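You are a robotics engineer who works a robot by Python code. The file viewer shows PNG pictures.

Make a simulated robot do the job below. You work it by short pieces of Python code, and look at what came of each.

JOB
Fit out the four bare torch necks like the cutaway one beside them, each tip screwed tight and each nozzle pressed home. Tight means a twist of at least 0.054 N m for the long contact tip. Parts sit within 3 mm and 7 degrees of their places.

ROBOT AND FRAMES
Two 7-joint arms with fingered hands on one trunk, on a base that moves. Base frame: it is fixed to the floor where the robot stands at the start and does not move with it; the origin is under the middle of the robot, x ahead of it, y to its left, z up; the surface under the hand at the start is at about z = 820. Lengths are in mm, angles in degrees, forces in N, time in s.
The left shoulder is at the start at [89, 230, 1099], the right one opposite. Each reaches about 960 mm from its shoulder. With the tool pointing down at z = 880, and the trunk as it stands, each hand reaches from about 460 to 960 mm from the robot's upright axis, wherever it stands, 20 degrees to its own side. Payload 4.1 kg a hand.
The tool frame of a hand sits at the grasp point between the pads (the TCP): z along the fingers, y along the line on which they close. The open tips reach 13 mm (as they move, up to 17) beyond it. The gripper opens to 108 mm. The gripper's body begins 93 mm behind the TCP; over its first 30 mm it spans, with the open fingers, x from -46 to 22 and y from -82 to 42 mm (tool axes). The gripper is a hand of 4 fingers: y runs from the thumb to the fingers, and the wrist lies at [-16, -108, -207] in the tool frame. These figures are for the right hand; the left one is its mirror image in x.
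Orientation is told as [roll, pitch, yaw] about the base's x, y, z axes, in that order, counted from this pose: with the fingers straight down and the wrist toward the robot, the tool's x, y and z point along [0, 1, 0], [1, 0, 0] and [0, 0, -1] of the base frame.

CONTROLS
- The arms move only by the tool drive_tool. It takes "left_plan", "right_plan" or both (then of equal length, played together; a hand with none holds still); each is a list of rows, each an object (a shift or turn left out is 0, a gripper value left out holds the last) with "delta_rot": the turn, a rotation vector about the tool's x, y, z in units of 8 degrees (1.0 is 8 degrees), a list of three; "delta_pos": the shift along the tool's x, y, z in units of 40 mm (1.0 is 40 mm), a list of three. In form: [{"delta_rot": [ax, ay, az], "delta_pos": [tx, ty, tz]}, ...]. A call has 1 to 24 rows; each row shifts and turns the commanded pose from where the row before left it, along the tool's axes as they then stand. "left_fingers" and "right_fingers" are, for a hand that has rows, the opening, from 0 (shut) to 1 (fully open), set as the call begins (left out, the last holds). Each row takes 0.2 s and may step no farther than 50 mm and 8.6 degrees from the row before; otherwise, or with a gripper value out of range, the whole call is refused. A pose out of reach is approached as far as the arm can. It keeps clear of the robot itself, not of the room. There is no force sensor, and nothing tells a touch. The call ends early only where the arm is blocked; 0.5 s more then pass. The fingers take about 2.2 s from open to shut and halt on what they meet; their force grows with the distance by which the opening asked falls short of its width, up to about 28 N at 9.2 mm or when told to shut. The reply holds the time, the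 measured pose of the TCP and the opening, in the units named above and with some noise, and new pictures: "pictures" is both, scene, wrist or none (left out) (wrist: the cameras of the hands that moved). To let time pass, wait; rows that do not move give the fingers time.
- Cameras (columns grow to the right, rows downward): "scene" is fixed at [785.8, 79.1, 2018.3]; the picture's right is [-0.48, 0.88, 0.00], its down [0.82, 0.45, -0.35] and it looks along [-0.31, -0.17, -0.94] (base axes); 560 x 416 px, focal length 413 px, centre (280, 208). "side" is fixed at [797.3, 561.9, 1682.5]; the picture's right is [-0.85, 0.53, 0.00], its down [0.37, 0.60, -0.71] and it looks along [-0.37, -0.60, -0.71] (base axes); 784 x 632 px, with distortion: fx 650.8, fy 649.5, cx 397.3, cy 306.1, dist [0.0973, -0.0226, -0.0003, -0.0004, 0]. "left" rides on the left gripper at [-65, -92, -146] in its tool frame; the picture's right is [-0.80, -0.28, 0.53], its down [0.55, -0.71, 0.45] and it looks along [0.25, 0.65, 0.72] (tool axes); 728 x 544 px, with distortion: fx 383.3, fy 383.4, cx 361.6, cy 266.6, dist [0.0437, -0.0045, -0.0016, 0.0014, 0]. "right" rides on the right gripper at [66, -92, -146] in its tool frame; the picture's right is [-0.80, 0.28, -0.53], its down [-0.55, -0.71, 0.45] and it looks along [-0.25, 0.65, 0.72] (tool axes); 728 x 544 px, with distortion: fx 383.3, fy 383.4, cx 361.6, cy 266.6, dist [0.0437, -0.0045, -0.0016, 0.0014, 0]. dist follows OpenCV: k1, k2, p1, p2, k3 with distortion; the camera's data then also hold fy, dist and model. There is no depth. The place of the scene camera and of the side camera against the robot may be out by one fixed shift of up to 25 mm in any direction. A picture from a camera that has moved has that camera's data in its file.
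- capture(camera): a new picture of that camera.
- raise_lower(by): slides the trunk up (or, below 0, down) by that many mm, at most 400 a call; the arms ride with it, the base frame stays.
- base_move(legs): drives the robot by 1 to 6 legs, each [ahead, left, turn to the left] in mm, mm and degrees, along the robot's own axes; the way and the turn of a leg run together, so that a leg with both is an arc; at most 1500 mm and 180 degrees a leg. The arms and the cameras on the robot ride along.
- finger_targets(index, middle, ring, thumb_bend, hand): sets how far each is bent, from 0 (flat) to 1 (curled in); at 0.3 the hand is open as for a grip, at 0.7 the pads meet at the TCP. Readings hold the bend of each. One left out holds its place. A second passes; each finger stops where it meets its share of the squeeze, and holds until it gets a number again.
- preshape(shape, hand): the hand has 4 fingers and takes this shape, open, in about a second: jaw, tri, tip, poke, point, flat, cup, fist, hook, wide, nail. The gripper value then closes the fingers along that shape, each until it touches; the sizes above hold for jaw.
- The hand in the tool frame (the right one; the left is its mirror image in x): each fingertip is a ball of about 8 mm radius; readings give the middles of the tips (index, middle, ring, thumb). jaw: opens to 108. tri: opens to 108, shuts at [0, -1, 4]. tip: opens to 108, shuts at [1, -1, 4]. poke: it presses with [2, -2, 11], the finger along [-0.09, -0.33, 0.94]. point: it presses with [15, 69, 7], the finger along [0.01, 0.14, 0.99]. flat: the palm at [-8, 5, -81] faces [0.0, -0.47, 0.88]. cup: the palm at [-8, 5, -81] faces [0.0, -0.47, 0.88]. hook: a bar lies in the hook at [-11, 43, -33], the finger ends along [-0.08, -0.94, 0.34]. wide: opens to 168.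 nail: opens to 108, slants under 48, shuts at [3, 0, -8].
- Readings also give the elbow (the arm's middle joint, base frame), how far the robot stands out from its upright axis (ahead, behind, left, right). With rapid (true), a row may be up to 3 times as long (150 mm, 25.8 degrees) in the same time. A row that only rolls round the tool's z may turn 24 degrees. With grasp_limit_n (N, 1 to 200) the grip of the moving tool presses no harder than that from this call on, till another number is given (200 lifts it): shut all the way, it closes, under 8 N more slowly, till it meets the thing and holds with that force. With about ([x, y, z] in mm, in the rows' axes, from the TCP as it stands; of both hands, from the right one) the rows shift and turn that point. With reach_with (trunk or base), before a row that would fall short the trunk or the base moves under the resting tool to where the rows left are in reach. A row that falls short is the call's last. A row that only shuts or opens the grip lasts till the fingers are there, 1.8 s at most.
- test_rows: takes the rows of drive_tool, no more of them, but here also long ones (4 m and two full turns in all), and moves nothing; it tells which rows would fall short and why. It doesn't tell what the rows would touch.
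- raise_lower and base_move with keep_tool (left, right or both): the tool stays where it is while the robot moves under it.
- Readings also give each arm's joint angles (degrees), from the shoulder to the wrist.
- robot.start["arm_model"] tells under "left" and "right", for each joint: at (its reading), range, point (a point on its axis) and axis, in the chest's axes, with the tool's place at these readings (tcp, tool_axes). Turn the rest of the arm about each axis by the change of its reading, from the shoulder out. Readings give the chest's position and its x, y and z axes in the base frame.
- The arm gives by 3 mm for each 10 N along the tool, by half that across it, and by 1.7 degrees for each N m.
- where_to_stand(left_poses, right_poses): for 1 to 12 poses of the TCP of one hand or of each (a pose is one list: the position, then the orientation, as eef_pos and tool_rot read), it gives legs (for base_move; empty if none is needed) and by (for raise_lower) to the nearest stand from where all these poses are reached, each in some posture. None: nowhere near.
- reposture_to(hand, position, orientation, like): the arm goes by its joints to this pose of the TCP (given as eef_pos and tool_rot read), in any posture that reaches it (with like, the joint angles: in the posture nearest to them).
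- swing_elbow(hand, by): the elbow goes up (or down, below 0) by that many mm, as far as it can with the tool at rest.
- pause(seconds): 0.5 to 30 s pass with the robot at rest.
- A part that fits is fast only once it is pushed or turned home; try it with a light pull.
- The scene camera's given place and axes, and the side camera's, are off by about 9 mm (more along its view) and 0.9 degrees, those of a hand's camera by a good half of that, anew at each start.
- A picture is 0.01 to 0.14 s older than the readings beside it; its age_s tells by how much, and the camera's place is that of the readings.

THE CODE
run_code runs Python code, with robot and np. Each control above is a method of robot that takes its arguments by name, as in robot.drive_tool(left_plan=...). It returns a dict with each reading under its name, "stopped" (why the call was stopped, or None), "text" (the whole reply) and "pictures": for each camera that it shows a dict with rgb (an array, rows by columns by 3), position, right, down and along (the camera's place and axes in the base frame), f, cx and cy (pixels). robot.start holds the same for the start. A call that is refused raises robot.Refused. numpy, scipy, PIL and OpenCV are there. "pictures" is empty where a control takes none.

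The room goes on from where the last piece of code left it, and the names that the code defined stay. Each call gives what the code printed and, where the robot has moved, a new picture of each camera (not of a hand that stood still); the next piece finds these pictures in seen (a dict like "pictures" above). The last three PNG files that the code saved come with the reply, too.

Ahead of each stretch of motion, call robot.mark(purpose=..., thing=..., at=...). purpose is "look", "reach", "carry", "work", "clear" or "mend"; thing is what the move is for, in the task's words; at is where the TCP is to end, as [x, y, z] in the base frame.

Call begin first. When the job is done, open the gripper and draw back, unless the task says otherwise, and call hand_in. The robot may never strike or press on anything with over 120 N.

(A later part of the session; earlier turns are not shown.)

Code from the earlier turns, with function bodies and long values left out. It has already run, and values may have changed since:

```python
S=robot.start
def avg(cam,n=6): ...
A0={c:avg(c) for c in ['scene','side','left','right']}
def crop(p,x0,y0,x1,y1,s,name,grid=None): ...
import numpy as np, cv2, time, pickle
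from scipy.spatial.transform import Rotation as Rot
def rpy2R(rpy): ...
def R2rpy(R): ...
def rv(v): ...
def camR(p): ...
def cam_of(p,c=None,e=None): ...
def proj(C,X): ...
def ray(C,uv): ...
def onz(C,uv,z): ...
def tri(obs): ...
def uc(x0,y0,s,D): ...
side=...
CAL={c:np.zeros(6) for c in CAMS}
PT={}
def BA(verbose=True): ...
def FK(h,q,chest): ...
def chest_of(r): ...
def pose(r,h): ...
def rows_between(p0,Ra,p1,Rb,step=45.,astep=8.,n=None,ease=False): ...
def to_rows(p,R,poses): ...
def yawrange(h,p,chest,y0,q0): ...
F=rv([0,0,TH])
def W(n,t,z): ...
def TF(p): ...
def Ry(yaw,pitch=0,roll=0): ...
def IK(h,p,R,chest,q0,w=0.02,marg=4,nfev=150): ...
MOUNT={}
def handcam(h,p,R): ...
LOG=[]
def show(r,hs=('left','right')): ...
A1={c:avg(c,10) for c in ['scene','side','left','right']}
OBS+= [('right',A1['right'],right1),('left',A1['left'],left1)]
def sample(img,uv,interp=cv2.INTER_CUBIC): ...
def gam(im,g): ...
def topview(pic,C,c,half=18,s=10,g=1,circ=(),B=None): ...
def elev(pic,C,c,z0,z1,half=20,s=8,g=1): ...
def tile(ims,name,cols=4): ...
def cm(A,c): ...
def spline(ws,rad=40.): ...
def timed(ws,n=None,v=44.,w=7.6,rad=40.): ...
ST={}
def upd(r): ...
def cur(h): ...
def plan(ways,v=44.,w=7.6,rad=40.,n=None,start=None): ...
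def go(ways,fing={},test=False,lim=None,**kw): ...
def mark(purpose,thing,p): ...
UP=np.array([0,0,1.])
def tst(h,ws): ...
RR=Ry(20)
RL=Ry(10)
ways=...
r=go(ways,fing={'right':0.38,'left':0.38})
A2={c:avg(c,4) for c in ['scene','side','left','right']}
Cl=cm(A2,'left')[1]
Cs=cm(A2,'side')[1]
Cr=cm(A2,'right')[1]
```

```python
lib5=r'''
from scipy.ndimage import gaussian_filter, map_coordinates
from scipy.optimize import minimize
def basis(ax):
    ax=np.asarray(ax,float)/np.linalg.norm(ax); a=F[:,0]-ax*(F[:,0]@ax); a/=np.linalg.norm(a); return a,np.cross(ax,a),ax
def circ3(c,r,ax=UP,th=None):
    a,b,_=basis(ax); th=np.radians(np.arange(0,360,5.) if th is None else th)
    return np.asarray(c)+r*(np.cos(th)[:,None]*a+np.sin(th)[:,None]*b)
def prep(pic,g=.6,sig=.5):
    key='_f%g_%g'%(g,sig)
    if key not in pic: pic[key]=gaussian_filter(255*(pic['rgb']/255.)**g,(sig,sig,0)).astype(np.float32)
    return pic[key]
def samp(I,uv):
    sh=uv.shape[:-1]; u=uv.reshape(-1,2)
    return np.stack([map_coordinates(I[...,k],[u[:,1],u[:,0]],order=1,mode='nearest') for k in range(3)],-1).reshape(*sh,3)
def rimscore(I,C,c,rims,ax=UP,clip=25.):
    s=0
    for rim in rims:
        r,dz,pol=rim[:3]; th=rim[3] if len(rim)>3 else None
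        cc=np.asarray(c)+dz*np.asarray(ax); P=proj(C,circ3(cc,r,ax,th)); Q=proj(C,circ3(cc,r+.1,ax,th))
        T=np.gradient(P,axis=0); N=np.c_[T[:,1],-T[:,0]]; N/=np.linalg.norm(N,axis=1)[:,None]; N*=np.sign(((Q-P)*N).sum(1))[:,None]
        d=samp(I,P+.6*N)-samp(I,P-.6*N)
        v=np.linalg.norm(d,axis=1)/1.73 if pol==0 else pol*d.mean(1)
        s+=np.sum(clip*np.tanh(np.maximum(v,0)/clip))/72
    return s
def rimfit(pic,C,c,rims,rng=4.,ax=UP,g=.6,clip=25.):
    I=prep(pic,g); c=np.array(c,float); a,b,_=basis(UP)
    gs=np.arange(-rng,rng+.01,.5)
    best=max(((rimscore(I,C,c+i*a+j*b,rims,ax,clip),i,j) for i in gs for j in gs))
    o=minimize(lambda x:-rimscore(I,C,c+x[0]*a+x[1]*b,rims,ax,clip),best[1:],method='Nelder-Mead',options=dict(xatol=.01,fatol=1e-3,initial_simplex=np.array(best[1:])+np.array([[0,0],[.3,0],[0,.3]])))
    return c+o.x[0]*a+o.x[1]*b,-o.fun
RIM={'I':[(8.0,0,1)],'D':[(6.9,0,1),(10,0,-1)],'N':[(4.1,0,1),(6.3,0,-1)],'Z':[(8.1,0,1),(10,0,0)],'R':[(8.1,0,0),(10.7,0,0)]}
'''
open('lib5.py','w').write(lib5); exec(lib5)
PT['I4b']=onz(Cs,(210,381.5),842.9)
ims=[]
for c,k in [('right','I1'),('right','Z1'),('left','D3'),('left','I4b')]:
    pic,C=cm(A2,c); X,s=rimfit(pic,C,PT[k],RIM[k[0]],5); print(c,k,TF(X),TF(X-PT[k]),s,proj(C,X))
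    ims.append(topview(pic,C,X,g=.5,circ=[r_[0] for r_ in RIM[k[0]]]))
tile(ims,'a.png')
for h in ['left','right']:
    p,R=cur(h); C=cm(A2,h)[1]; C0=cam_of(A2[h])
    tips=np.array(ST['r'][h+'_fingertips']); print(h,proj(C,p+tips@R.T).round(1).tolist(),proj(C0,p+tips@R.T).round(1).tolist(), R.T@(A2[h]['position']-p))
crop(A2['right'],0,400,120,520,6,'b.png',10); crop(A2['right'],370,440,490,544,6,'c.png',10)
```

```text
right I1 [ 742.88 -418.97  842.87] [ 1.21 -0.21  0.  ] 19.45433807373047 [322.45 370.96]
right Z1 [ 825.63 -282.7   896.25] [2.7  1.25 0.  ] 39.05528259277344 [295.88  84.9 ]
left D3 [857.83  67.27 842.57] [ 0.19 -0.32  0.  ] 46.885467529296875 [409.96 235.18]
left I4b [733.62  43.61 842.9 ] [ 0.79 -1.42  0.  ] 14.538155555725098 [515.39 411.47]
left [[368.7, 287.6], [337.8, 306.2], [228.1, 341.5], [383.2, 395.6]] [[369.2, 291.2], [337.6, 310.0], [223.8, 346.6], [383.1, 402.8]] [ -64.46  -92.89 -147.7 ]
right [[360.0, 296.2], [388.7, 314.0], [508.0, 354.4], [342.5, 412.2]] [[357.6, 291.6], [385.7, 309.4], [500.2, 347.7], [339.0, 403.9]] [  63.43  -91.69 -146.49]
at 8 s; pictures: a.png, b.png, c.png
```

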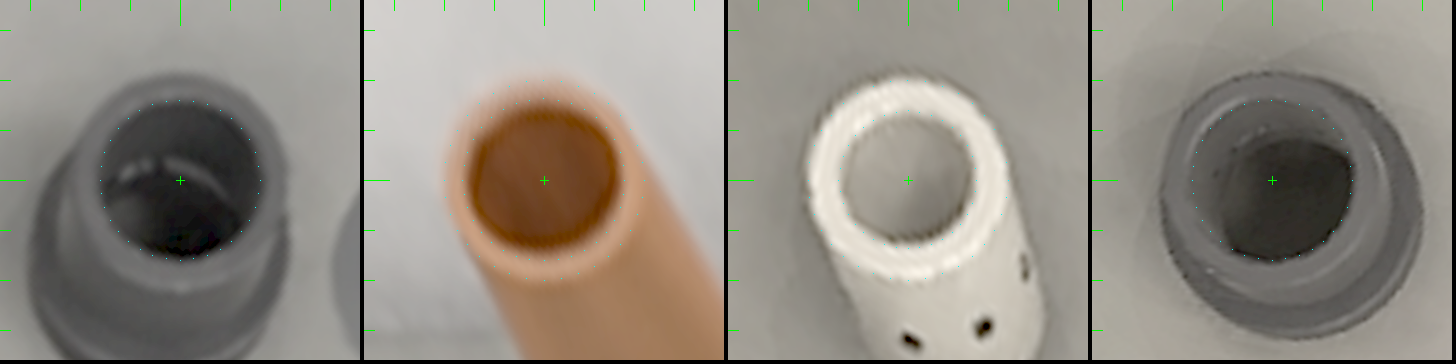

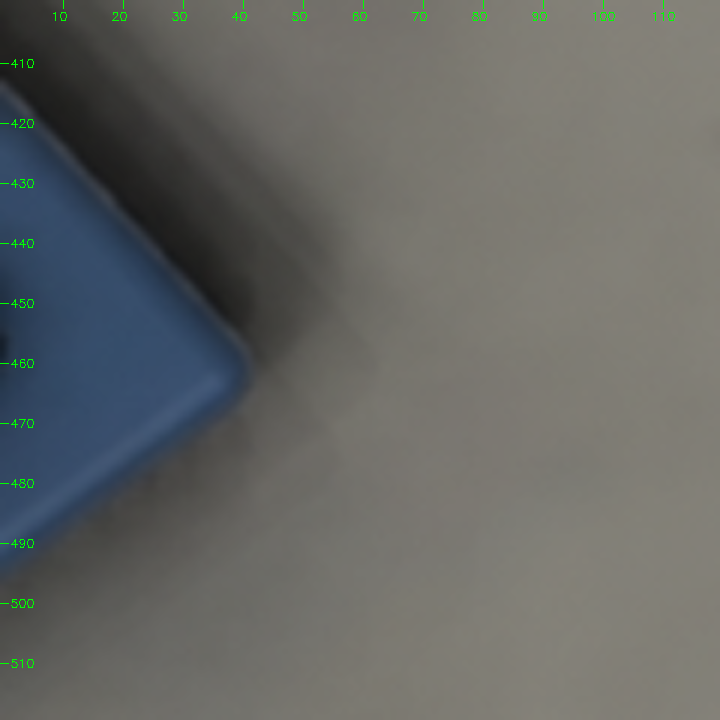

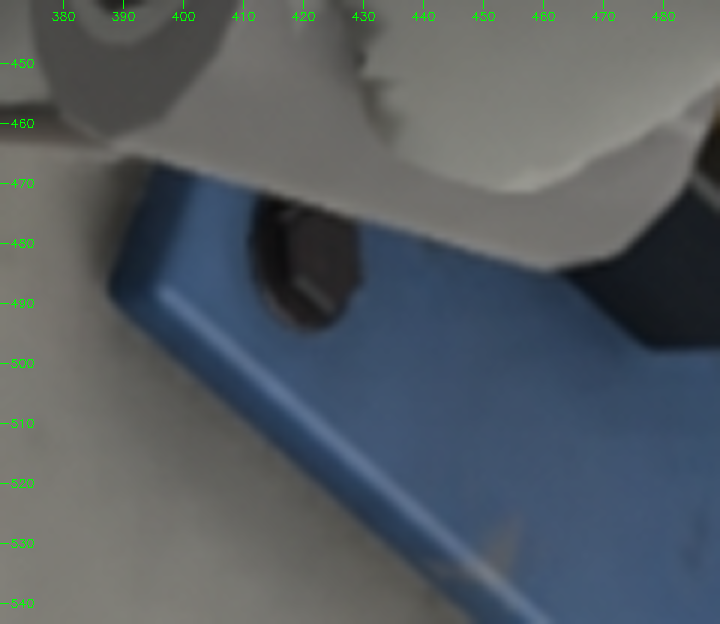

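```python
def shift(a,b,box):
    x0,y0,x1,y1=box; A=cv2.cvtColor(a[y0:y1,x0:x1],cv2.COLOR_RGB2GRAY).astype(np.float32); B=cv2.cvtColor(b[y0:y1,x0:x1],cv2.COLOR_RGB2GRAY).astype(np.float32)
    _,M=cv2.findTransformECC(A,B,np.eye(2,3,dtype=np.float32),cv2.MOTION_TRANSLATION,(3,100,1e-6),None,1); return M[:,2]
np.set_printoptions(precision=3)
print('A2',A2['right']['position'],A2['left']['position'], seen['right']['position'] if 'right' in seen else None)
for i in range(2):
    r=upd(robot.pause(seconds=0.5))
    for h,box in [('right',(280,345,325,405)),('left',(485,380,565,455))]:
        q=robot.capture(camera=h)['pictures'][h]; p,R=cur(h)
        print(h,'eef',p,r[h+'_tool_rot'],'cam',q['position'],np.degrees(Rot.from_matrix(camR(A2[h]).T@camR(q)).as_rotvec()),'mount',R.T@(q['position']-p),'img shift',shift(A2[h]['rgb'],q['rgb'],box),r[h+'_joint angles'],r['chest position'])
np.set_printoptions(precision=2)
```

```text
A2 [ 495.3 -552.1 1037. ] [ 668.7 -186.2 1036.2] [ 495.3 -552.1 1037. ]
right eef [ 590.4 -610.   890.1] [-0.1, 0.3, 3.5] cam [ 495.6 -552.  1036.9] [-0.033 -0.021 -0.005] mount [  63.424  -91.85  -146.432] img shift [0.16  0.013] [61.0, 48.3, -45.9, 101.7, 55.2, -76.9, 38.9] [-63.5, -237.1, 1066.9]
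left eef [ 768.3 -132.4  888.3] [0.0, 0.0, -6.4] cam [ 668.9 -186.1 1036.1] [-0.018  0.008  0.001] mount [ -64.445  -92.795 -147.8  ] img shift [ 0.043 -0.094] [78.8, 63.8, -70.7, 72.1, -108.1, 61.0, -139.8] [-63.5, -237.1, 1066.9]
right eef [ 591.3 -609.7  889.5] [-0.1, 0.3, 3.5] cam [ 496.4 -551.9 1035.7] [-0.045  0.001  0.083] mount [  63.231  -91.959 -145.831] img shift [0.975 0.159] [61.0, 48.3, -45.9, 101.8, 55.2, -76.9, 39.0] [-63.5, -237.1, 1066.9]
left eef [ 768.3 -132.4  888.2] [0.0, 0.0, -6.4] cam [ 668.9 -186.1 1036. ] [-0.021  0.012  0.005] mount [ -64.445  -92.795 -147.8  ] img shift [-0.074 -0.2  ] [78.8, 63.8, -70.7, 72.1, -108.1, 61.0, -139.8] [-63.5, -237.1, 1066.9]
at 9 s; pictures: scene, side
```

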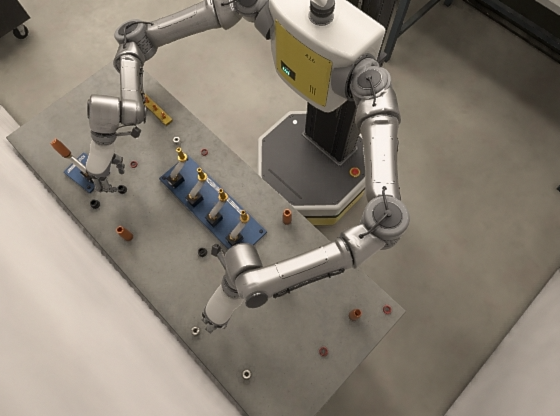

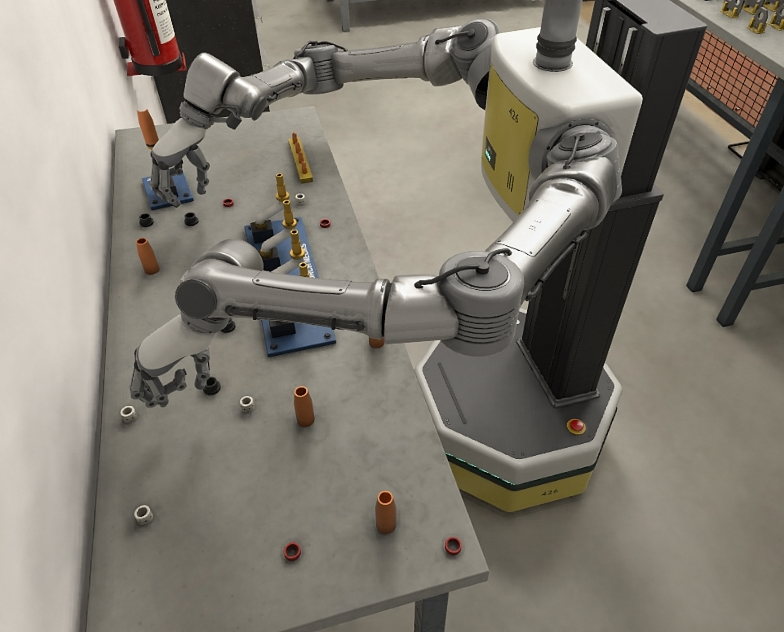

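```python
RIM['D']=[(6.6,0,1),(10.3,0,-1)]; RIM['Z']=[(7.5,0,1)]; RIM['I']=[(8.0,0,1)]
o={}
for c,k in [('right','I1'),('right','Z1'),('left','D3'),('left','I4b')]:
    pic,C=cm(A2,c); X,s=rimfit(pic,C,PT[k],RIM[k[0]],4); o.setdefault(c,{})[k]=proj(C,X); print(k,TF(X),s)
o['right'].update(ms1=np.array([423.,481.]),mc1=np.array([394.5,488.3]),pc1=np.array([40.,461.5]))
OBS+=[('right',A2['right'],o['right']),('left',A2['left'],o['left'])]
side['I4b']=np.array([210.,381.3]); side.update(uc(255,120,7,dict(N1=(170,385),D1=(315,534))))
E=BA(False); print(CAL,E)
for k in sorted(PT):
    if k[0].isupper(): print(k,TF(PT[k]),end=' ')
MS={'left':[],'right':[]}
def addmount(h,pic,r):
    p,R=pose(r,h); MS[h].append((R.T@(pic['position']-p),R.T@camR(pic)))
for h in MS:
    addmount(h,S['pictures'][h],S); addmount(h,A1[h],LOG[0]); addmount(h,A2[h],LOG[3])
    print('\n',h,[m[0] for m in MS[h]],[np.degrees(Rot.from_matrix(m[1]@MS[h][0][1].T).as_rotvec()) for m in MS[h]])
    MOUNT[h]=(np.mean([m[0] for m in MS[h]],0),Rot.from_matrix([m[1] for m in MS[h]]).mean().as_matrix())
def tool_of(h,pic):
    R=camR(pic)@MOUNT[h][1].T; return pic['position']-R@MOUNT[h][0],R
for h in MS:
    p,R=tool_of(h,A2[h]); print(h,proj(cm(A2,h)[1],p+np.array(LOG[3][h+'_fingertips'])@R.T)[:2].round(1).tolist())
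```

```text
I1 [ 742.88 -418.97  842.87] 19.45433807373047
Z1 [ 825.79 -282.64  896.25] 23.852882385253906
D3 [857.95  67.39 842.57] 46.134334564208984
I4b [733.62  43.61 842.9 ] 14.538155555725098
{'scene': array([-6.99,  3.01, -1.03, -0.23, -0.58,  0.27]), 'side': array([-7.08,  3.25, -0.3 , -0.08, -0.17,  0.18]), 'left': array([-0.33,  1.62, -5.66, -0.11,  0.12,  0.49]), 'right': array([-2.01, -1.14,  2.77,  0.16,  0.04,  0.58])} [[ 0.   -0.   -0.   -0.   -0.   -0.  ]
 [ 0.   -0.   -0.   -0.   -0.   -0.  ]
 [ 0.03 -0.13  0.16 -0.05 -0.01 -0.  ]
 [-0.14  0.    0.01 -0.    0.06  0.05]
 [ 0.02  0.1   0.08  0.02 -0.02  0.03]
 [ 0.09 -0.02 -0.03  0.   -0.04 -0.05]
 [ 0.01  0.05 -0.3   0.04  0.01 -0.04]
 [-0.03 -0.01  0.07 -0.   -0.01 -0.01]]
D1 [ 508.7  -427.25  844.14] D2 [680.73  98.   844.16] D3 [856.55  66.92 844.21] D4 [833.44 246.45 844.12] I1 [ 740.55 -418.35  844.63] I2 [ 829.13 -438.65  844.65] I3 [695.84 -88.12 844.66] I4 [772.87  91.97 844.64] I4b [732.32  43.3  844.62] N1 [ 551.81 -315.6   976.55] N2 [ 552.01 -226.07  976.54] N3 [ 552.36 -136.68  976.54] N4 [552.62 -47.48 976.54] R1 [ 472.78 -334.84  832.65] R2 [ 661.16 -462.66  832.64] R3 [647.96 351.65 832.65] R4 [439.68 402.12 832.64] T1 [ 482.43 -522.53  862.63] T2 [ 481.6  -567.04  862.61] T3 [ 481.76 -610.84  862.64] T4 [ 482.06 -654.64  862.65] Z1 [ 821.79 -284.07  898.19] Z2 [448.75  16.88 898.2 ] Z3 [596.06 145.13 898.2 ] Z4 [518.26 347.23 898.18] 
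 left [array([ -64.68,  -93.37, -145.85]), array([ -64.22,  -92.35, -146.1 ]), array([ -64.46,  -92.89, -147.7 ])] [array([0., 0., 0.]), array([-0.05,  0.19, -0.11]), array([ 0.05,  0.13, -0.03])]

 right [array([  64.35,  -91.05, -145.43]), array([  62.42,  -92.47, -145.92]), array([  63.43,  -91.69, -146.49])] [array([0., 0., 0.]), array([-0.04, -0.  ,  0.01]), array([0.06, 0.14, 0.11])]
left [[368.0, 286.2], [337.2, 304.8]]
right [[361.5, 295.0], [390.1, 312.8]]
at 9 s; pictures: none, as the robot has not moved
```

```python
def snap(c,n=3):
    return avg(c,n)
def CC(c,pic): return cam_of(pic,CAL[c])
PICS={}
def look(*cs,n=3):
    for c in cs: PICS[c]=avg(c,n)
    return PICS
def tnow(h):
    return tool_of(h,robot.capture(camera=h)['pictures'][h])
CMD={}
def gov(ways,fing={},lim=None,**kw):
    """ways in the camera-derived tool frame"""
    st={h:tnow(h) for h in ways}
    pl=plan(ways,start=st,**kw)
    for h,f in fing.items(): pl[h+'_fingers']=float(f)
    if lim: pl['grasp_limit_n']=lim
    r=upd(robot.drive_tool(**pl))
    if r['stopped']: print('STOPPED',r['stopped'],r['text'])
    for h,ws in ways.items():
        p,R=tnow(h); print(h,'at',TF(p),R2rpy(F.T@R),'err',TF(p-ws[-1][0]),'eef-cam',TF(cur(h)[0]-p),'w',r[h+'_grip_width'],'t',r['time_s'])
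    return r
GOFF={'right':np.array([-0.8,1.2,0]),'left':np.array([0.6,1.2,0])}
look('left','right')
ways={}
for h,k,R in [('right','I1',RR),('left','I4b',RL)]:
    X,s=rimfit(PICS[h],CC(h,PICS[h]),PT[k],RIM['I'],3); print(h,TF(X),s,TF(tnow(h)[0]))
    g=np.r_[X[:2],842.5]-R@GOFF[h]
    ways[h]=[(g+UP*35,R),(g,R)] if h=='left' else [(g,R)]
mark('reach','black insulators',ways['right'][-1][0])
r=gov(ways,v=25,rad=20)
```

```text
right [ 741.17 -418.28  844.63] 19.836681365966797 [ 739.6  -417.28  889.29]
left [732.44  43.36 844.62] 14.873489379882812 [774.21  90.82 889.36]
right at [ 741.47 -419.38  841.45] [-0.33 -0.2  20.36] err [ 1.7  -1.44 -1.05] eef-cam [-0.85  0.4   0.55] w 40.0 t 10.6
left at [731.02  45.07 841.89] [-0.01  0.22 10.06] err [-0.35  2.51 -0.61] eef-cam [ 1.08 -0.55  0.41] w 40.4 t 10.6
at 11 s; pictures: scene, right, left, side
```

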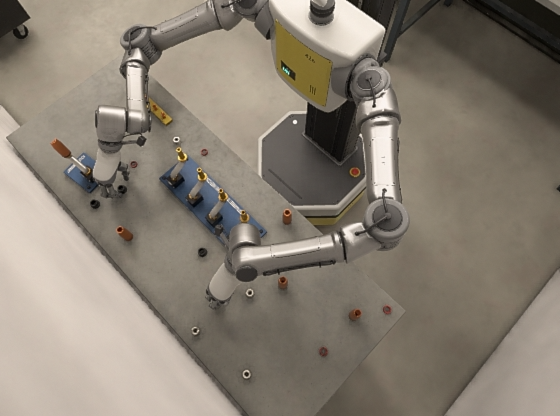

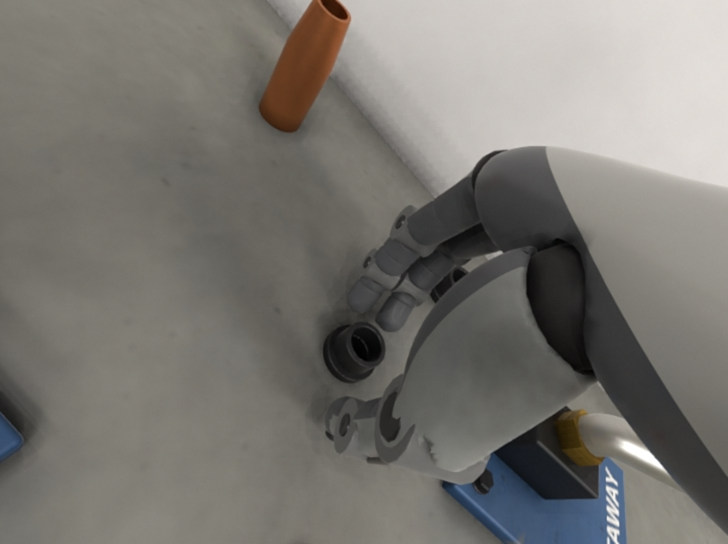

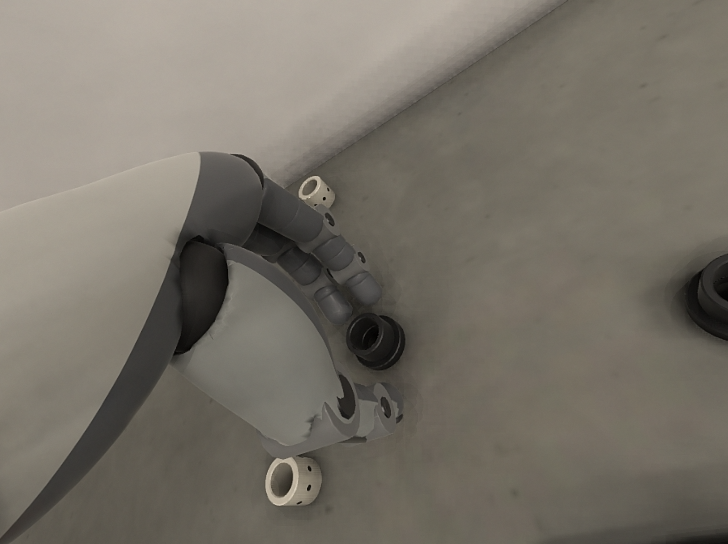

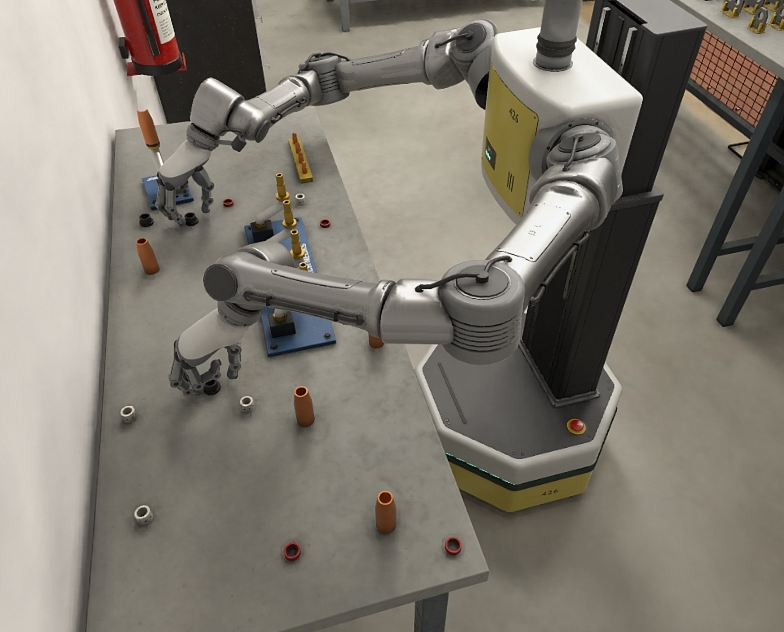

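```python
look('left','right'); A3=dict(PICS)
PT['I3b']=PT['I3']
ims=[]; o={}
for c,k in [('right','I1'),('left','I4b'),('left','D2')]:
    pic,C=cm(A3,c); X,s=rimfit(pic,C,PT[k],RIM[k[0]],4); o.setdefault(c,{})[k]=proj(C,X); print(k,TF(X),TF(X-PT[k]),s)
    ims.append(topview(pic,C,X,g=.5,circ=[r_[0] for r_ in RIM[k[0]]]))
del PT['I3b']
OBS+=[('right',A3['right'],o['right']),('left',A3['left'],o['left'])]
for h in MS: CMD[h]=tnow(h)
def gov(ways,fing={},lim=None,extra=0,**kw):
    pl=plan(ways,start=CMD,**kw)
    for k in pl: pl[k]=pl[k]+[{'delta_pos':[0,0,0],'delta_rot':[0,0,0]}]*extra
    for h,f in fing.items(): pl[h+'_fingers']=float(f)
    if lim: pl['grasp_limit_n']=lim
    r=upd(robot.drive_tool(**pl))
    if r['stopped']: print('STOPPED',r['stopped'],r['text'])
    for h,ws in ways.items():
        CMD[h]=ws[-1]
        p,R=tnow(h); print(h,'at',TF(p),R2rpy(F.T@R),'err',TF(p-ws[-1][0]),'eef-cam',TF(cur(h)[0]-p),'w',r[h+'_grip_width'],'t',r['time_s'])
    return r
r=gov({h:[ways[h][-1]] for h in ways},fing={'left':0,'right':0},lim=10,extra=4)
show(r); look('left','right'); A4=dict(PICS)
for c,k in [('right','I1'),('left','I4b')]:
    pic,C=cm(A4,c); X,s=rimfit(pic,C,PT[k],RIM[k[0]],4); p,R=tool_of(c,pic); print(k,TF(X),TF(X-PT[k]),s,'in tool',R.T@(X-p))
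    ims.append(topview(pic,C,X,g=.5,circ=[r_[0] for r_ in RIM[k[0]]]))
tile(ims,'a.png')
tile([crop(A4['right'],300,270,430,430,5,None),crop(A4['left'],300,270,430,430,5,None)],'b.png')
```

```text
I1 [ 741.18 -418.42  844.63] [ 0.64 -0.08  0.  ] 18.20765495300293
I4b [730.51  43.19 844.62] [-1.81 -0.11  0.  ] 15.403172492980957
D2 [680.04  97.01 844.16] [-0.69 -0.99  0.  ] 34.52217483520508
right at [ 738.01 -418.39  841.39] [ 0.13  0.01 19.94] err [-1.76 -0.45 -1.11] eef-cam [ 0.89 -0.05  0.81] w 13.0 t 12.7
left at [731.08  41.66 842.38] [-0.04  0.08 10.02] err [-0.29 -0.9  -0.12] eef-cam [ 0.88 -0.52  2.02] w 11.9 t 12.7
t 12.7 stopped None
left [731.95  41.14 844.4 ] [ 0.    0.   10.06] w 11.9 tri q [  77.   64.  -73.   85. -116.   62. -125.] 
   tips [[-8.6, 6.1, 3.0], [10.2, 14.4, 3.4], [26.8, -8.3, -65.2], [0.1, -16.2, 2.9]] bend [0.71, 0.65, 0.99, 0.64]
right [ 738.89 -418.44  842.2 ] [ 0.1   0.   19.86] w 13.0 tri q [ 57.  47. -47. 101.  51. -73.  39.] 
   tips [[9.8, 10.4, 3.7], [-9.6, 16.3, 3.8], [-27.2, -6.7, -66.0], [-0.4, -15.1, 3.2]] bend [0.68, 0.64, 1.0, 0.65]
I1 [ 737.04 -420.86  844.63] [-3.51 -2.52  0.  ] 10.439823150634766 in tool [-1.99 -1.76 -3.24]
I4b [728.26  43.54 844.62] [-4.06  0.24  0.  ] 7.81294584274292 in tool [ 2.33 -2.45 -2.24]
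at 13 s; pictures: scene, right, left, side, a.png, b.png
```

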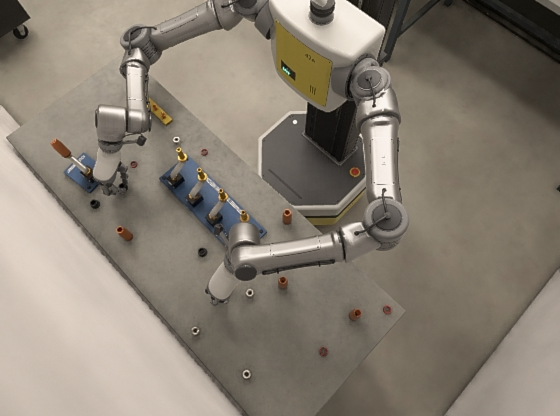

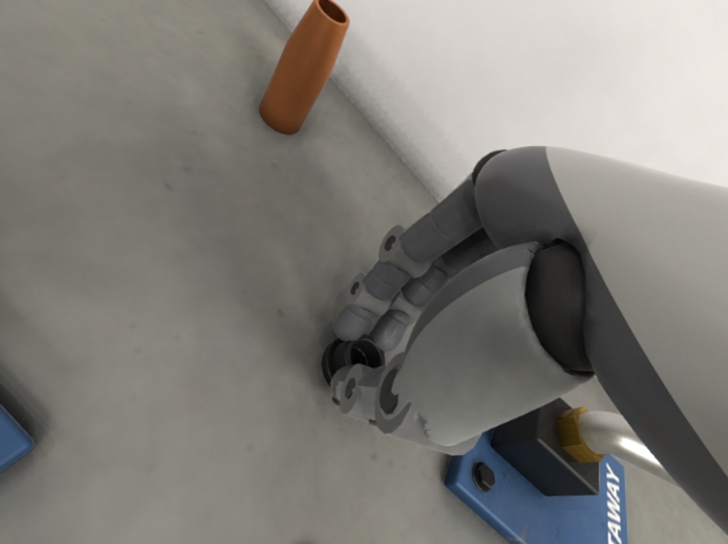

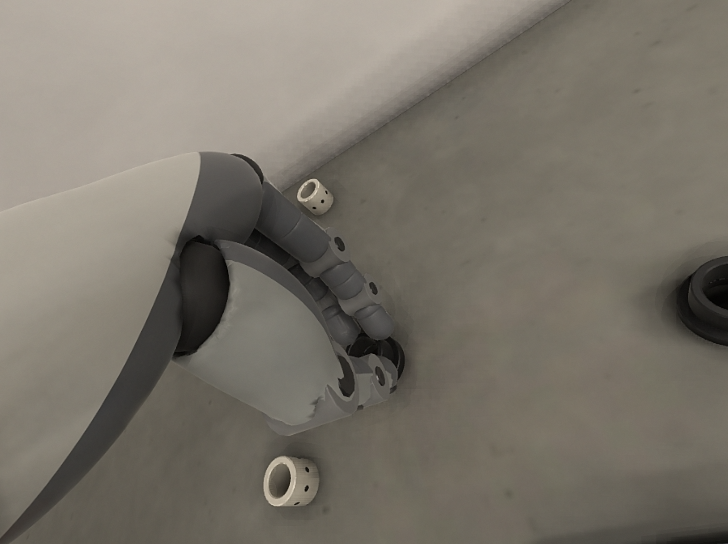

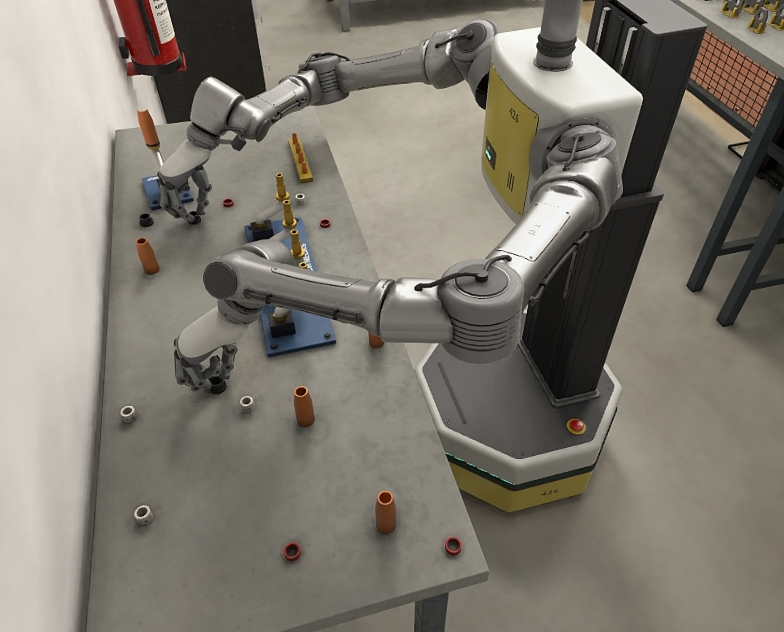

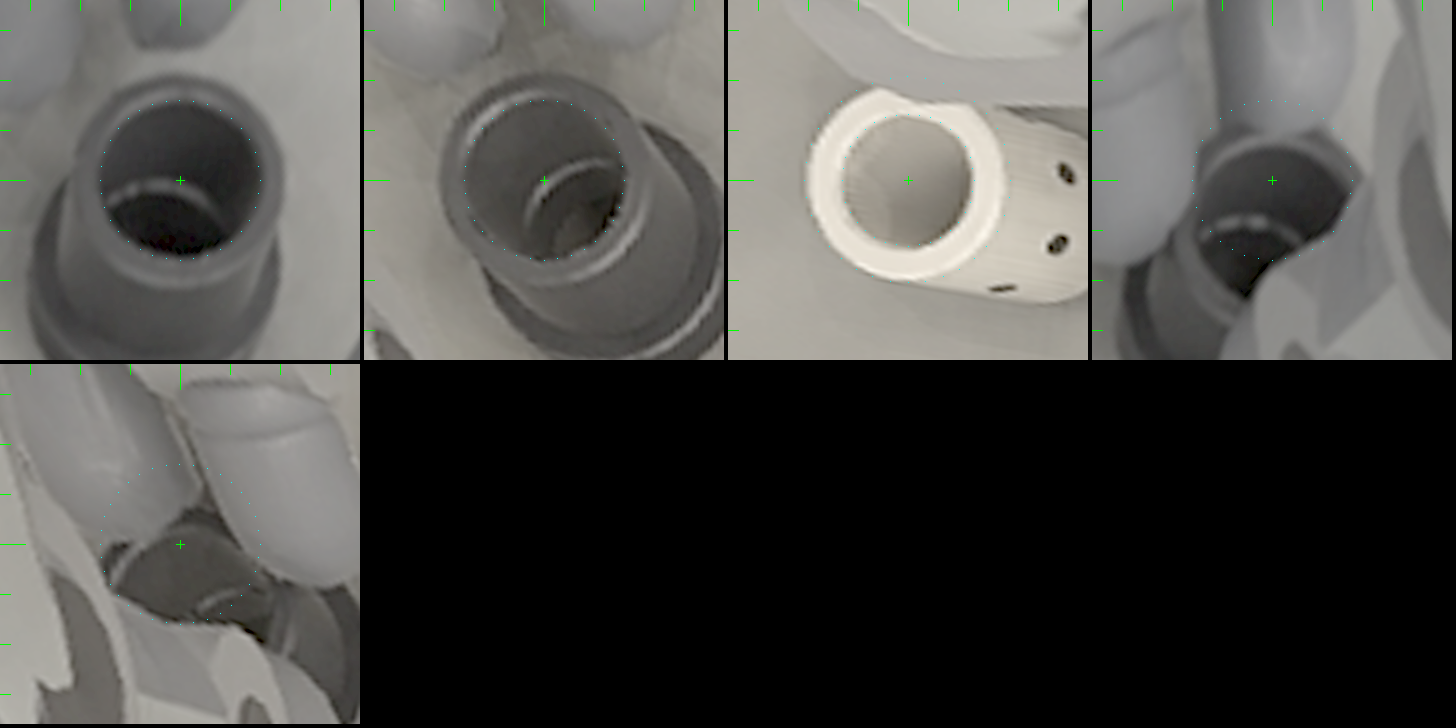

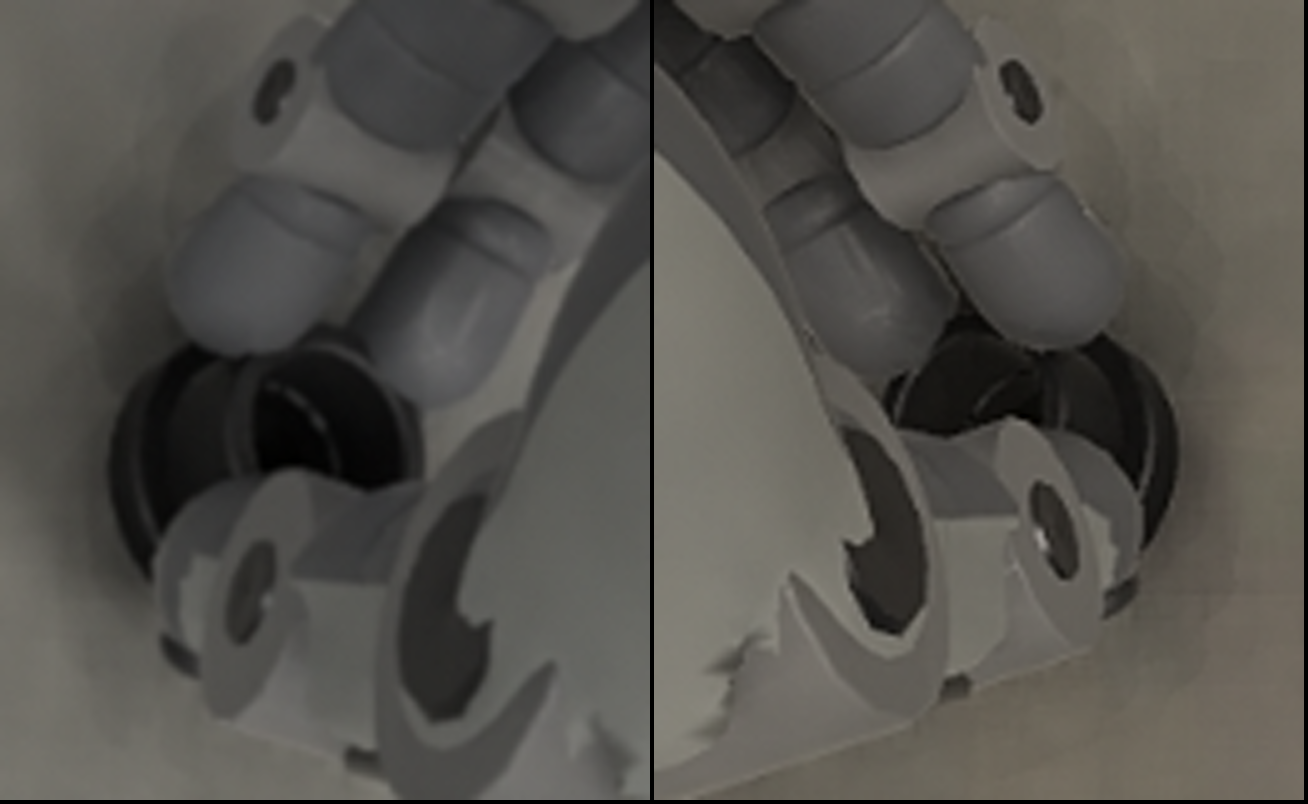

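```python
def circum(t):
    t=np.array(t)[[0,1,3]]; A=2*(t[1:,:2]-t[0,:2]); b=(t[1:,:2]**2).sum(1)-(t[0,:2]**2).sum(); c=np.linalg.solve(A,b); return c,np.linalg.norm(t[0,:2]-c)
r4=ST['r']
for h,uv in [('right',(365,357.)),('left',(364.5,351.5))]:
    pic,C=cm(A4,h); p,R=tool_of(h,pic); c,rad=circum(r4[h+'_fingertips'])
    print(h,'circum',c,rad)
    for z in [845,841,838,835,832]: print('  ',z,R.T@(onz(C,uv,z)-p))
    print(proj(C,p+np.array(r4[h+'_fingertips'])@R.T).round(1).tolist())
look('side','scene',n=6); A4.update(side=PICS['side'],scene=PICS['scene'])
ims=[]
for A,rr,lab in [(A2,LOG[3],'A2'),(A4,r4,'A4')]:
  for h in ['left','right']:
    pic,C=cm(A,'side'); p,R=pose(rr,h); uv=proj(C,p+np.array(rr[h+'_fingertips'])@R.T); c0=proj(C,p).round().astype(int); x0,y0=c0-35
    im=crop(pic,x0,y0,x0+70,y0+60,9,None,10)
    for u in uv:
        rad=8*C['fx']/((p-C['t'])@C['R'][:,2])*9
        cv2.circle(im,(int((u[0]-x0+.5)*9),int((u[1]-y0+.5)*9)),int(rad),(255,0,0),1)
    ims.append(im)
tile(ims,'a.png',2)
```

```text
right circum [-3.66  0.99] 16.419670488508352
   845 [-0.32 -6.36 -3.61]
   841 [-2.18 -3.97  0.39]
   838 [-3.58 -2.19  3.39]
   835 [-4.98 -0.4   6.38]
   832 [-6.38  1.39  9.38]
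[[349.4, 321.1], [384.0, 331.4], [525.3, 344.2], [351.6, 378.6]]
left circum [ 5.82 -1.12] 16.127328371990075
   845 [ 0.96 -9.43 -2.61]
   841 [ 2.74 -7.04  1.39]
   838 [ 4.07 -5.25  4.38]
   835 [ 5.41 -3.46  7.38]
   832 [ 6.74 -1.67 10.38]
[[376.5, 318.6], [343.2, 325.1], [217.5, 336.1], [376.5, 366.3]]
at 13 s; pictures: a.png
```

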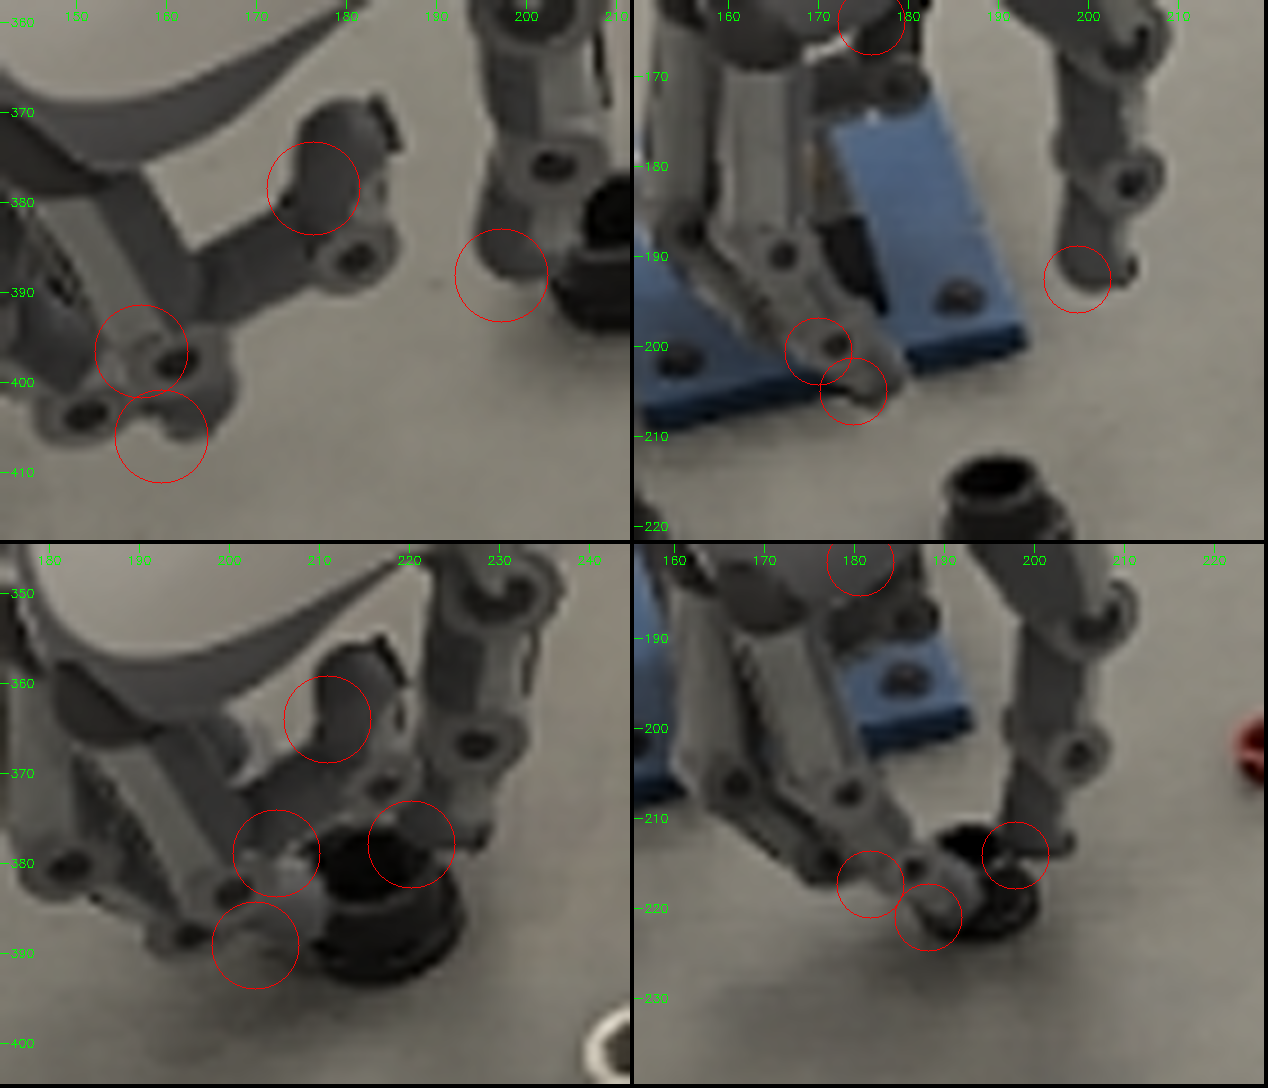

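```python
def tipview(A,rr,h,cam,half=40,s=7,dy=0):
    pic,C=cm(A,cam); p,R=pose(rr,h); X=p+np.array(rr[h+'_fingertips'])@R.T; uv=proj(C,X); c0=uv.mean(0).round().astype(int); x0,y0=np.maximum(c0-half+[0,dy],0)
    im=crop(pic,x0,y0,x0+2*half,y0+2*half,s,None,10)
    for u,x in zip(uv,X):
        rad=8*C['fx']/((x-C['t'])@C['R'][:,2])*s
        for th in np.arange(0,360,15): cv2.circle(im,(int((u[0]-x0+.5)*s+rad*np.cos(np.radians(th))),int((u[1]-y0+.5)*s+rad*np.sin(np.radians(th)))),1,(255,0,0),-1)
    print(h,cam,(x0,y0),uv.round(1).tolist())
    return im
tile([tipview(A0,S,'left','side',70,5),tipview(A1,LOG[0],'left','side',70,5),tipview(A0,S,'right','scene',35,10),tipview(A1,LOG[0],'left','scene',35,10)],'a.png',2)
tile([tipview(A0,S,'left','left',80,5,-60),tipview(A0,S,'right','right',80,5,-60)],'b.png',2)
tile([tipview(A2,LOG[3],'left','left',80,5),tipview(A2,LOG[3],'right','right',80,5)],'c.png',2)
```

```text
left side (np.int64(151), np.int64(153)) [[192.7, 224.8], [197.8, 232.8], [201.5, 238.3], [291.3, 197.9]]
left side (np.int64(125), np.int64(0)) [[175.5, 65.3], [175.7, 70.0], [174.9, 72.4], [252.2, 59.3]]
right scene (np.int64(87), np.int64(79)) [[121.6, 126.6], [114.7, 123.5], [107.9, 119.5], [145.6, 84.7]]
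left scene (np.int64(84), np.int64(96)) [[104.3, 134.8], [109.0, 139.8], [112.7, 144.0], [149.6, 105.5]]
left left (np.int64(260), np.int64(175)) [[347.4, 246.1], [322.3, 262.7], [294.7, 274.5], [395.3, 475.5]]
right right (np.int64(307), np.int64(187)) [[377.8, 252.4], [404.3, 269.3], [432.1, 282.1], [333.4, 503.1]]
left left (np.int64(250), np.int64(251)) [[369.0, 286.8], [338.3, 305.3], [229.9, 339.6], [383.4, 393.6]]
right right (np.int64(321), np.int64(263)) [[361.4, 295.2], [390.0, 312.9], [509.5, 352.2], [344.6, 410.4]]
at 13 s; pictures: a.png, b.png, c.png
```

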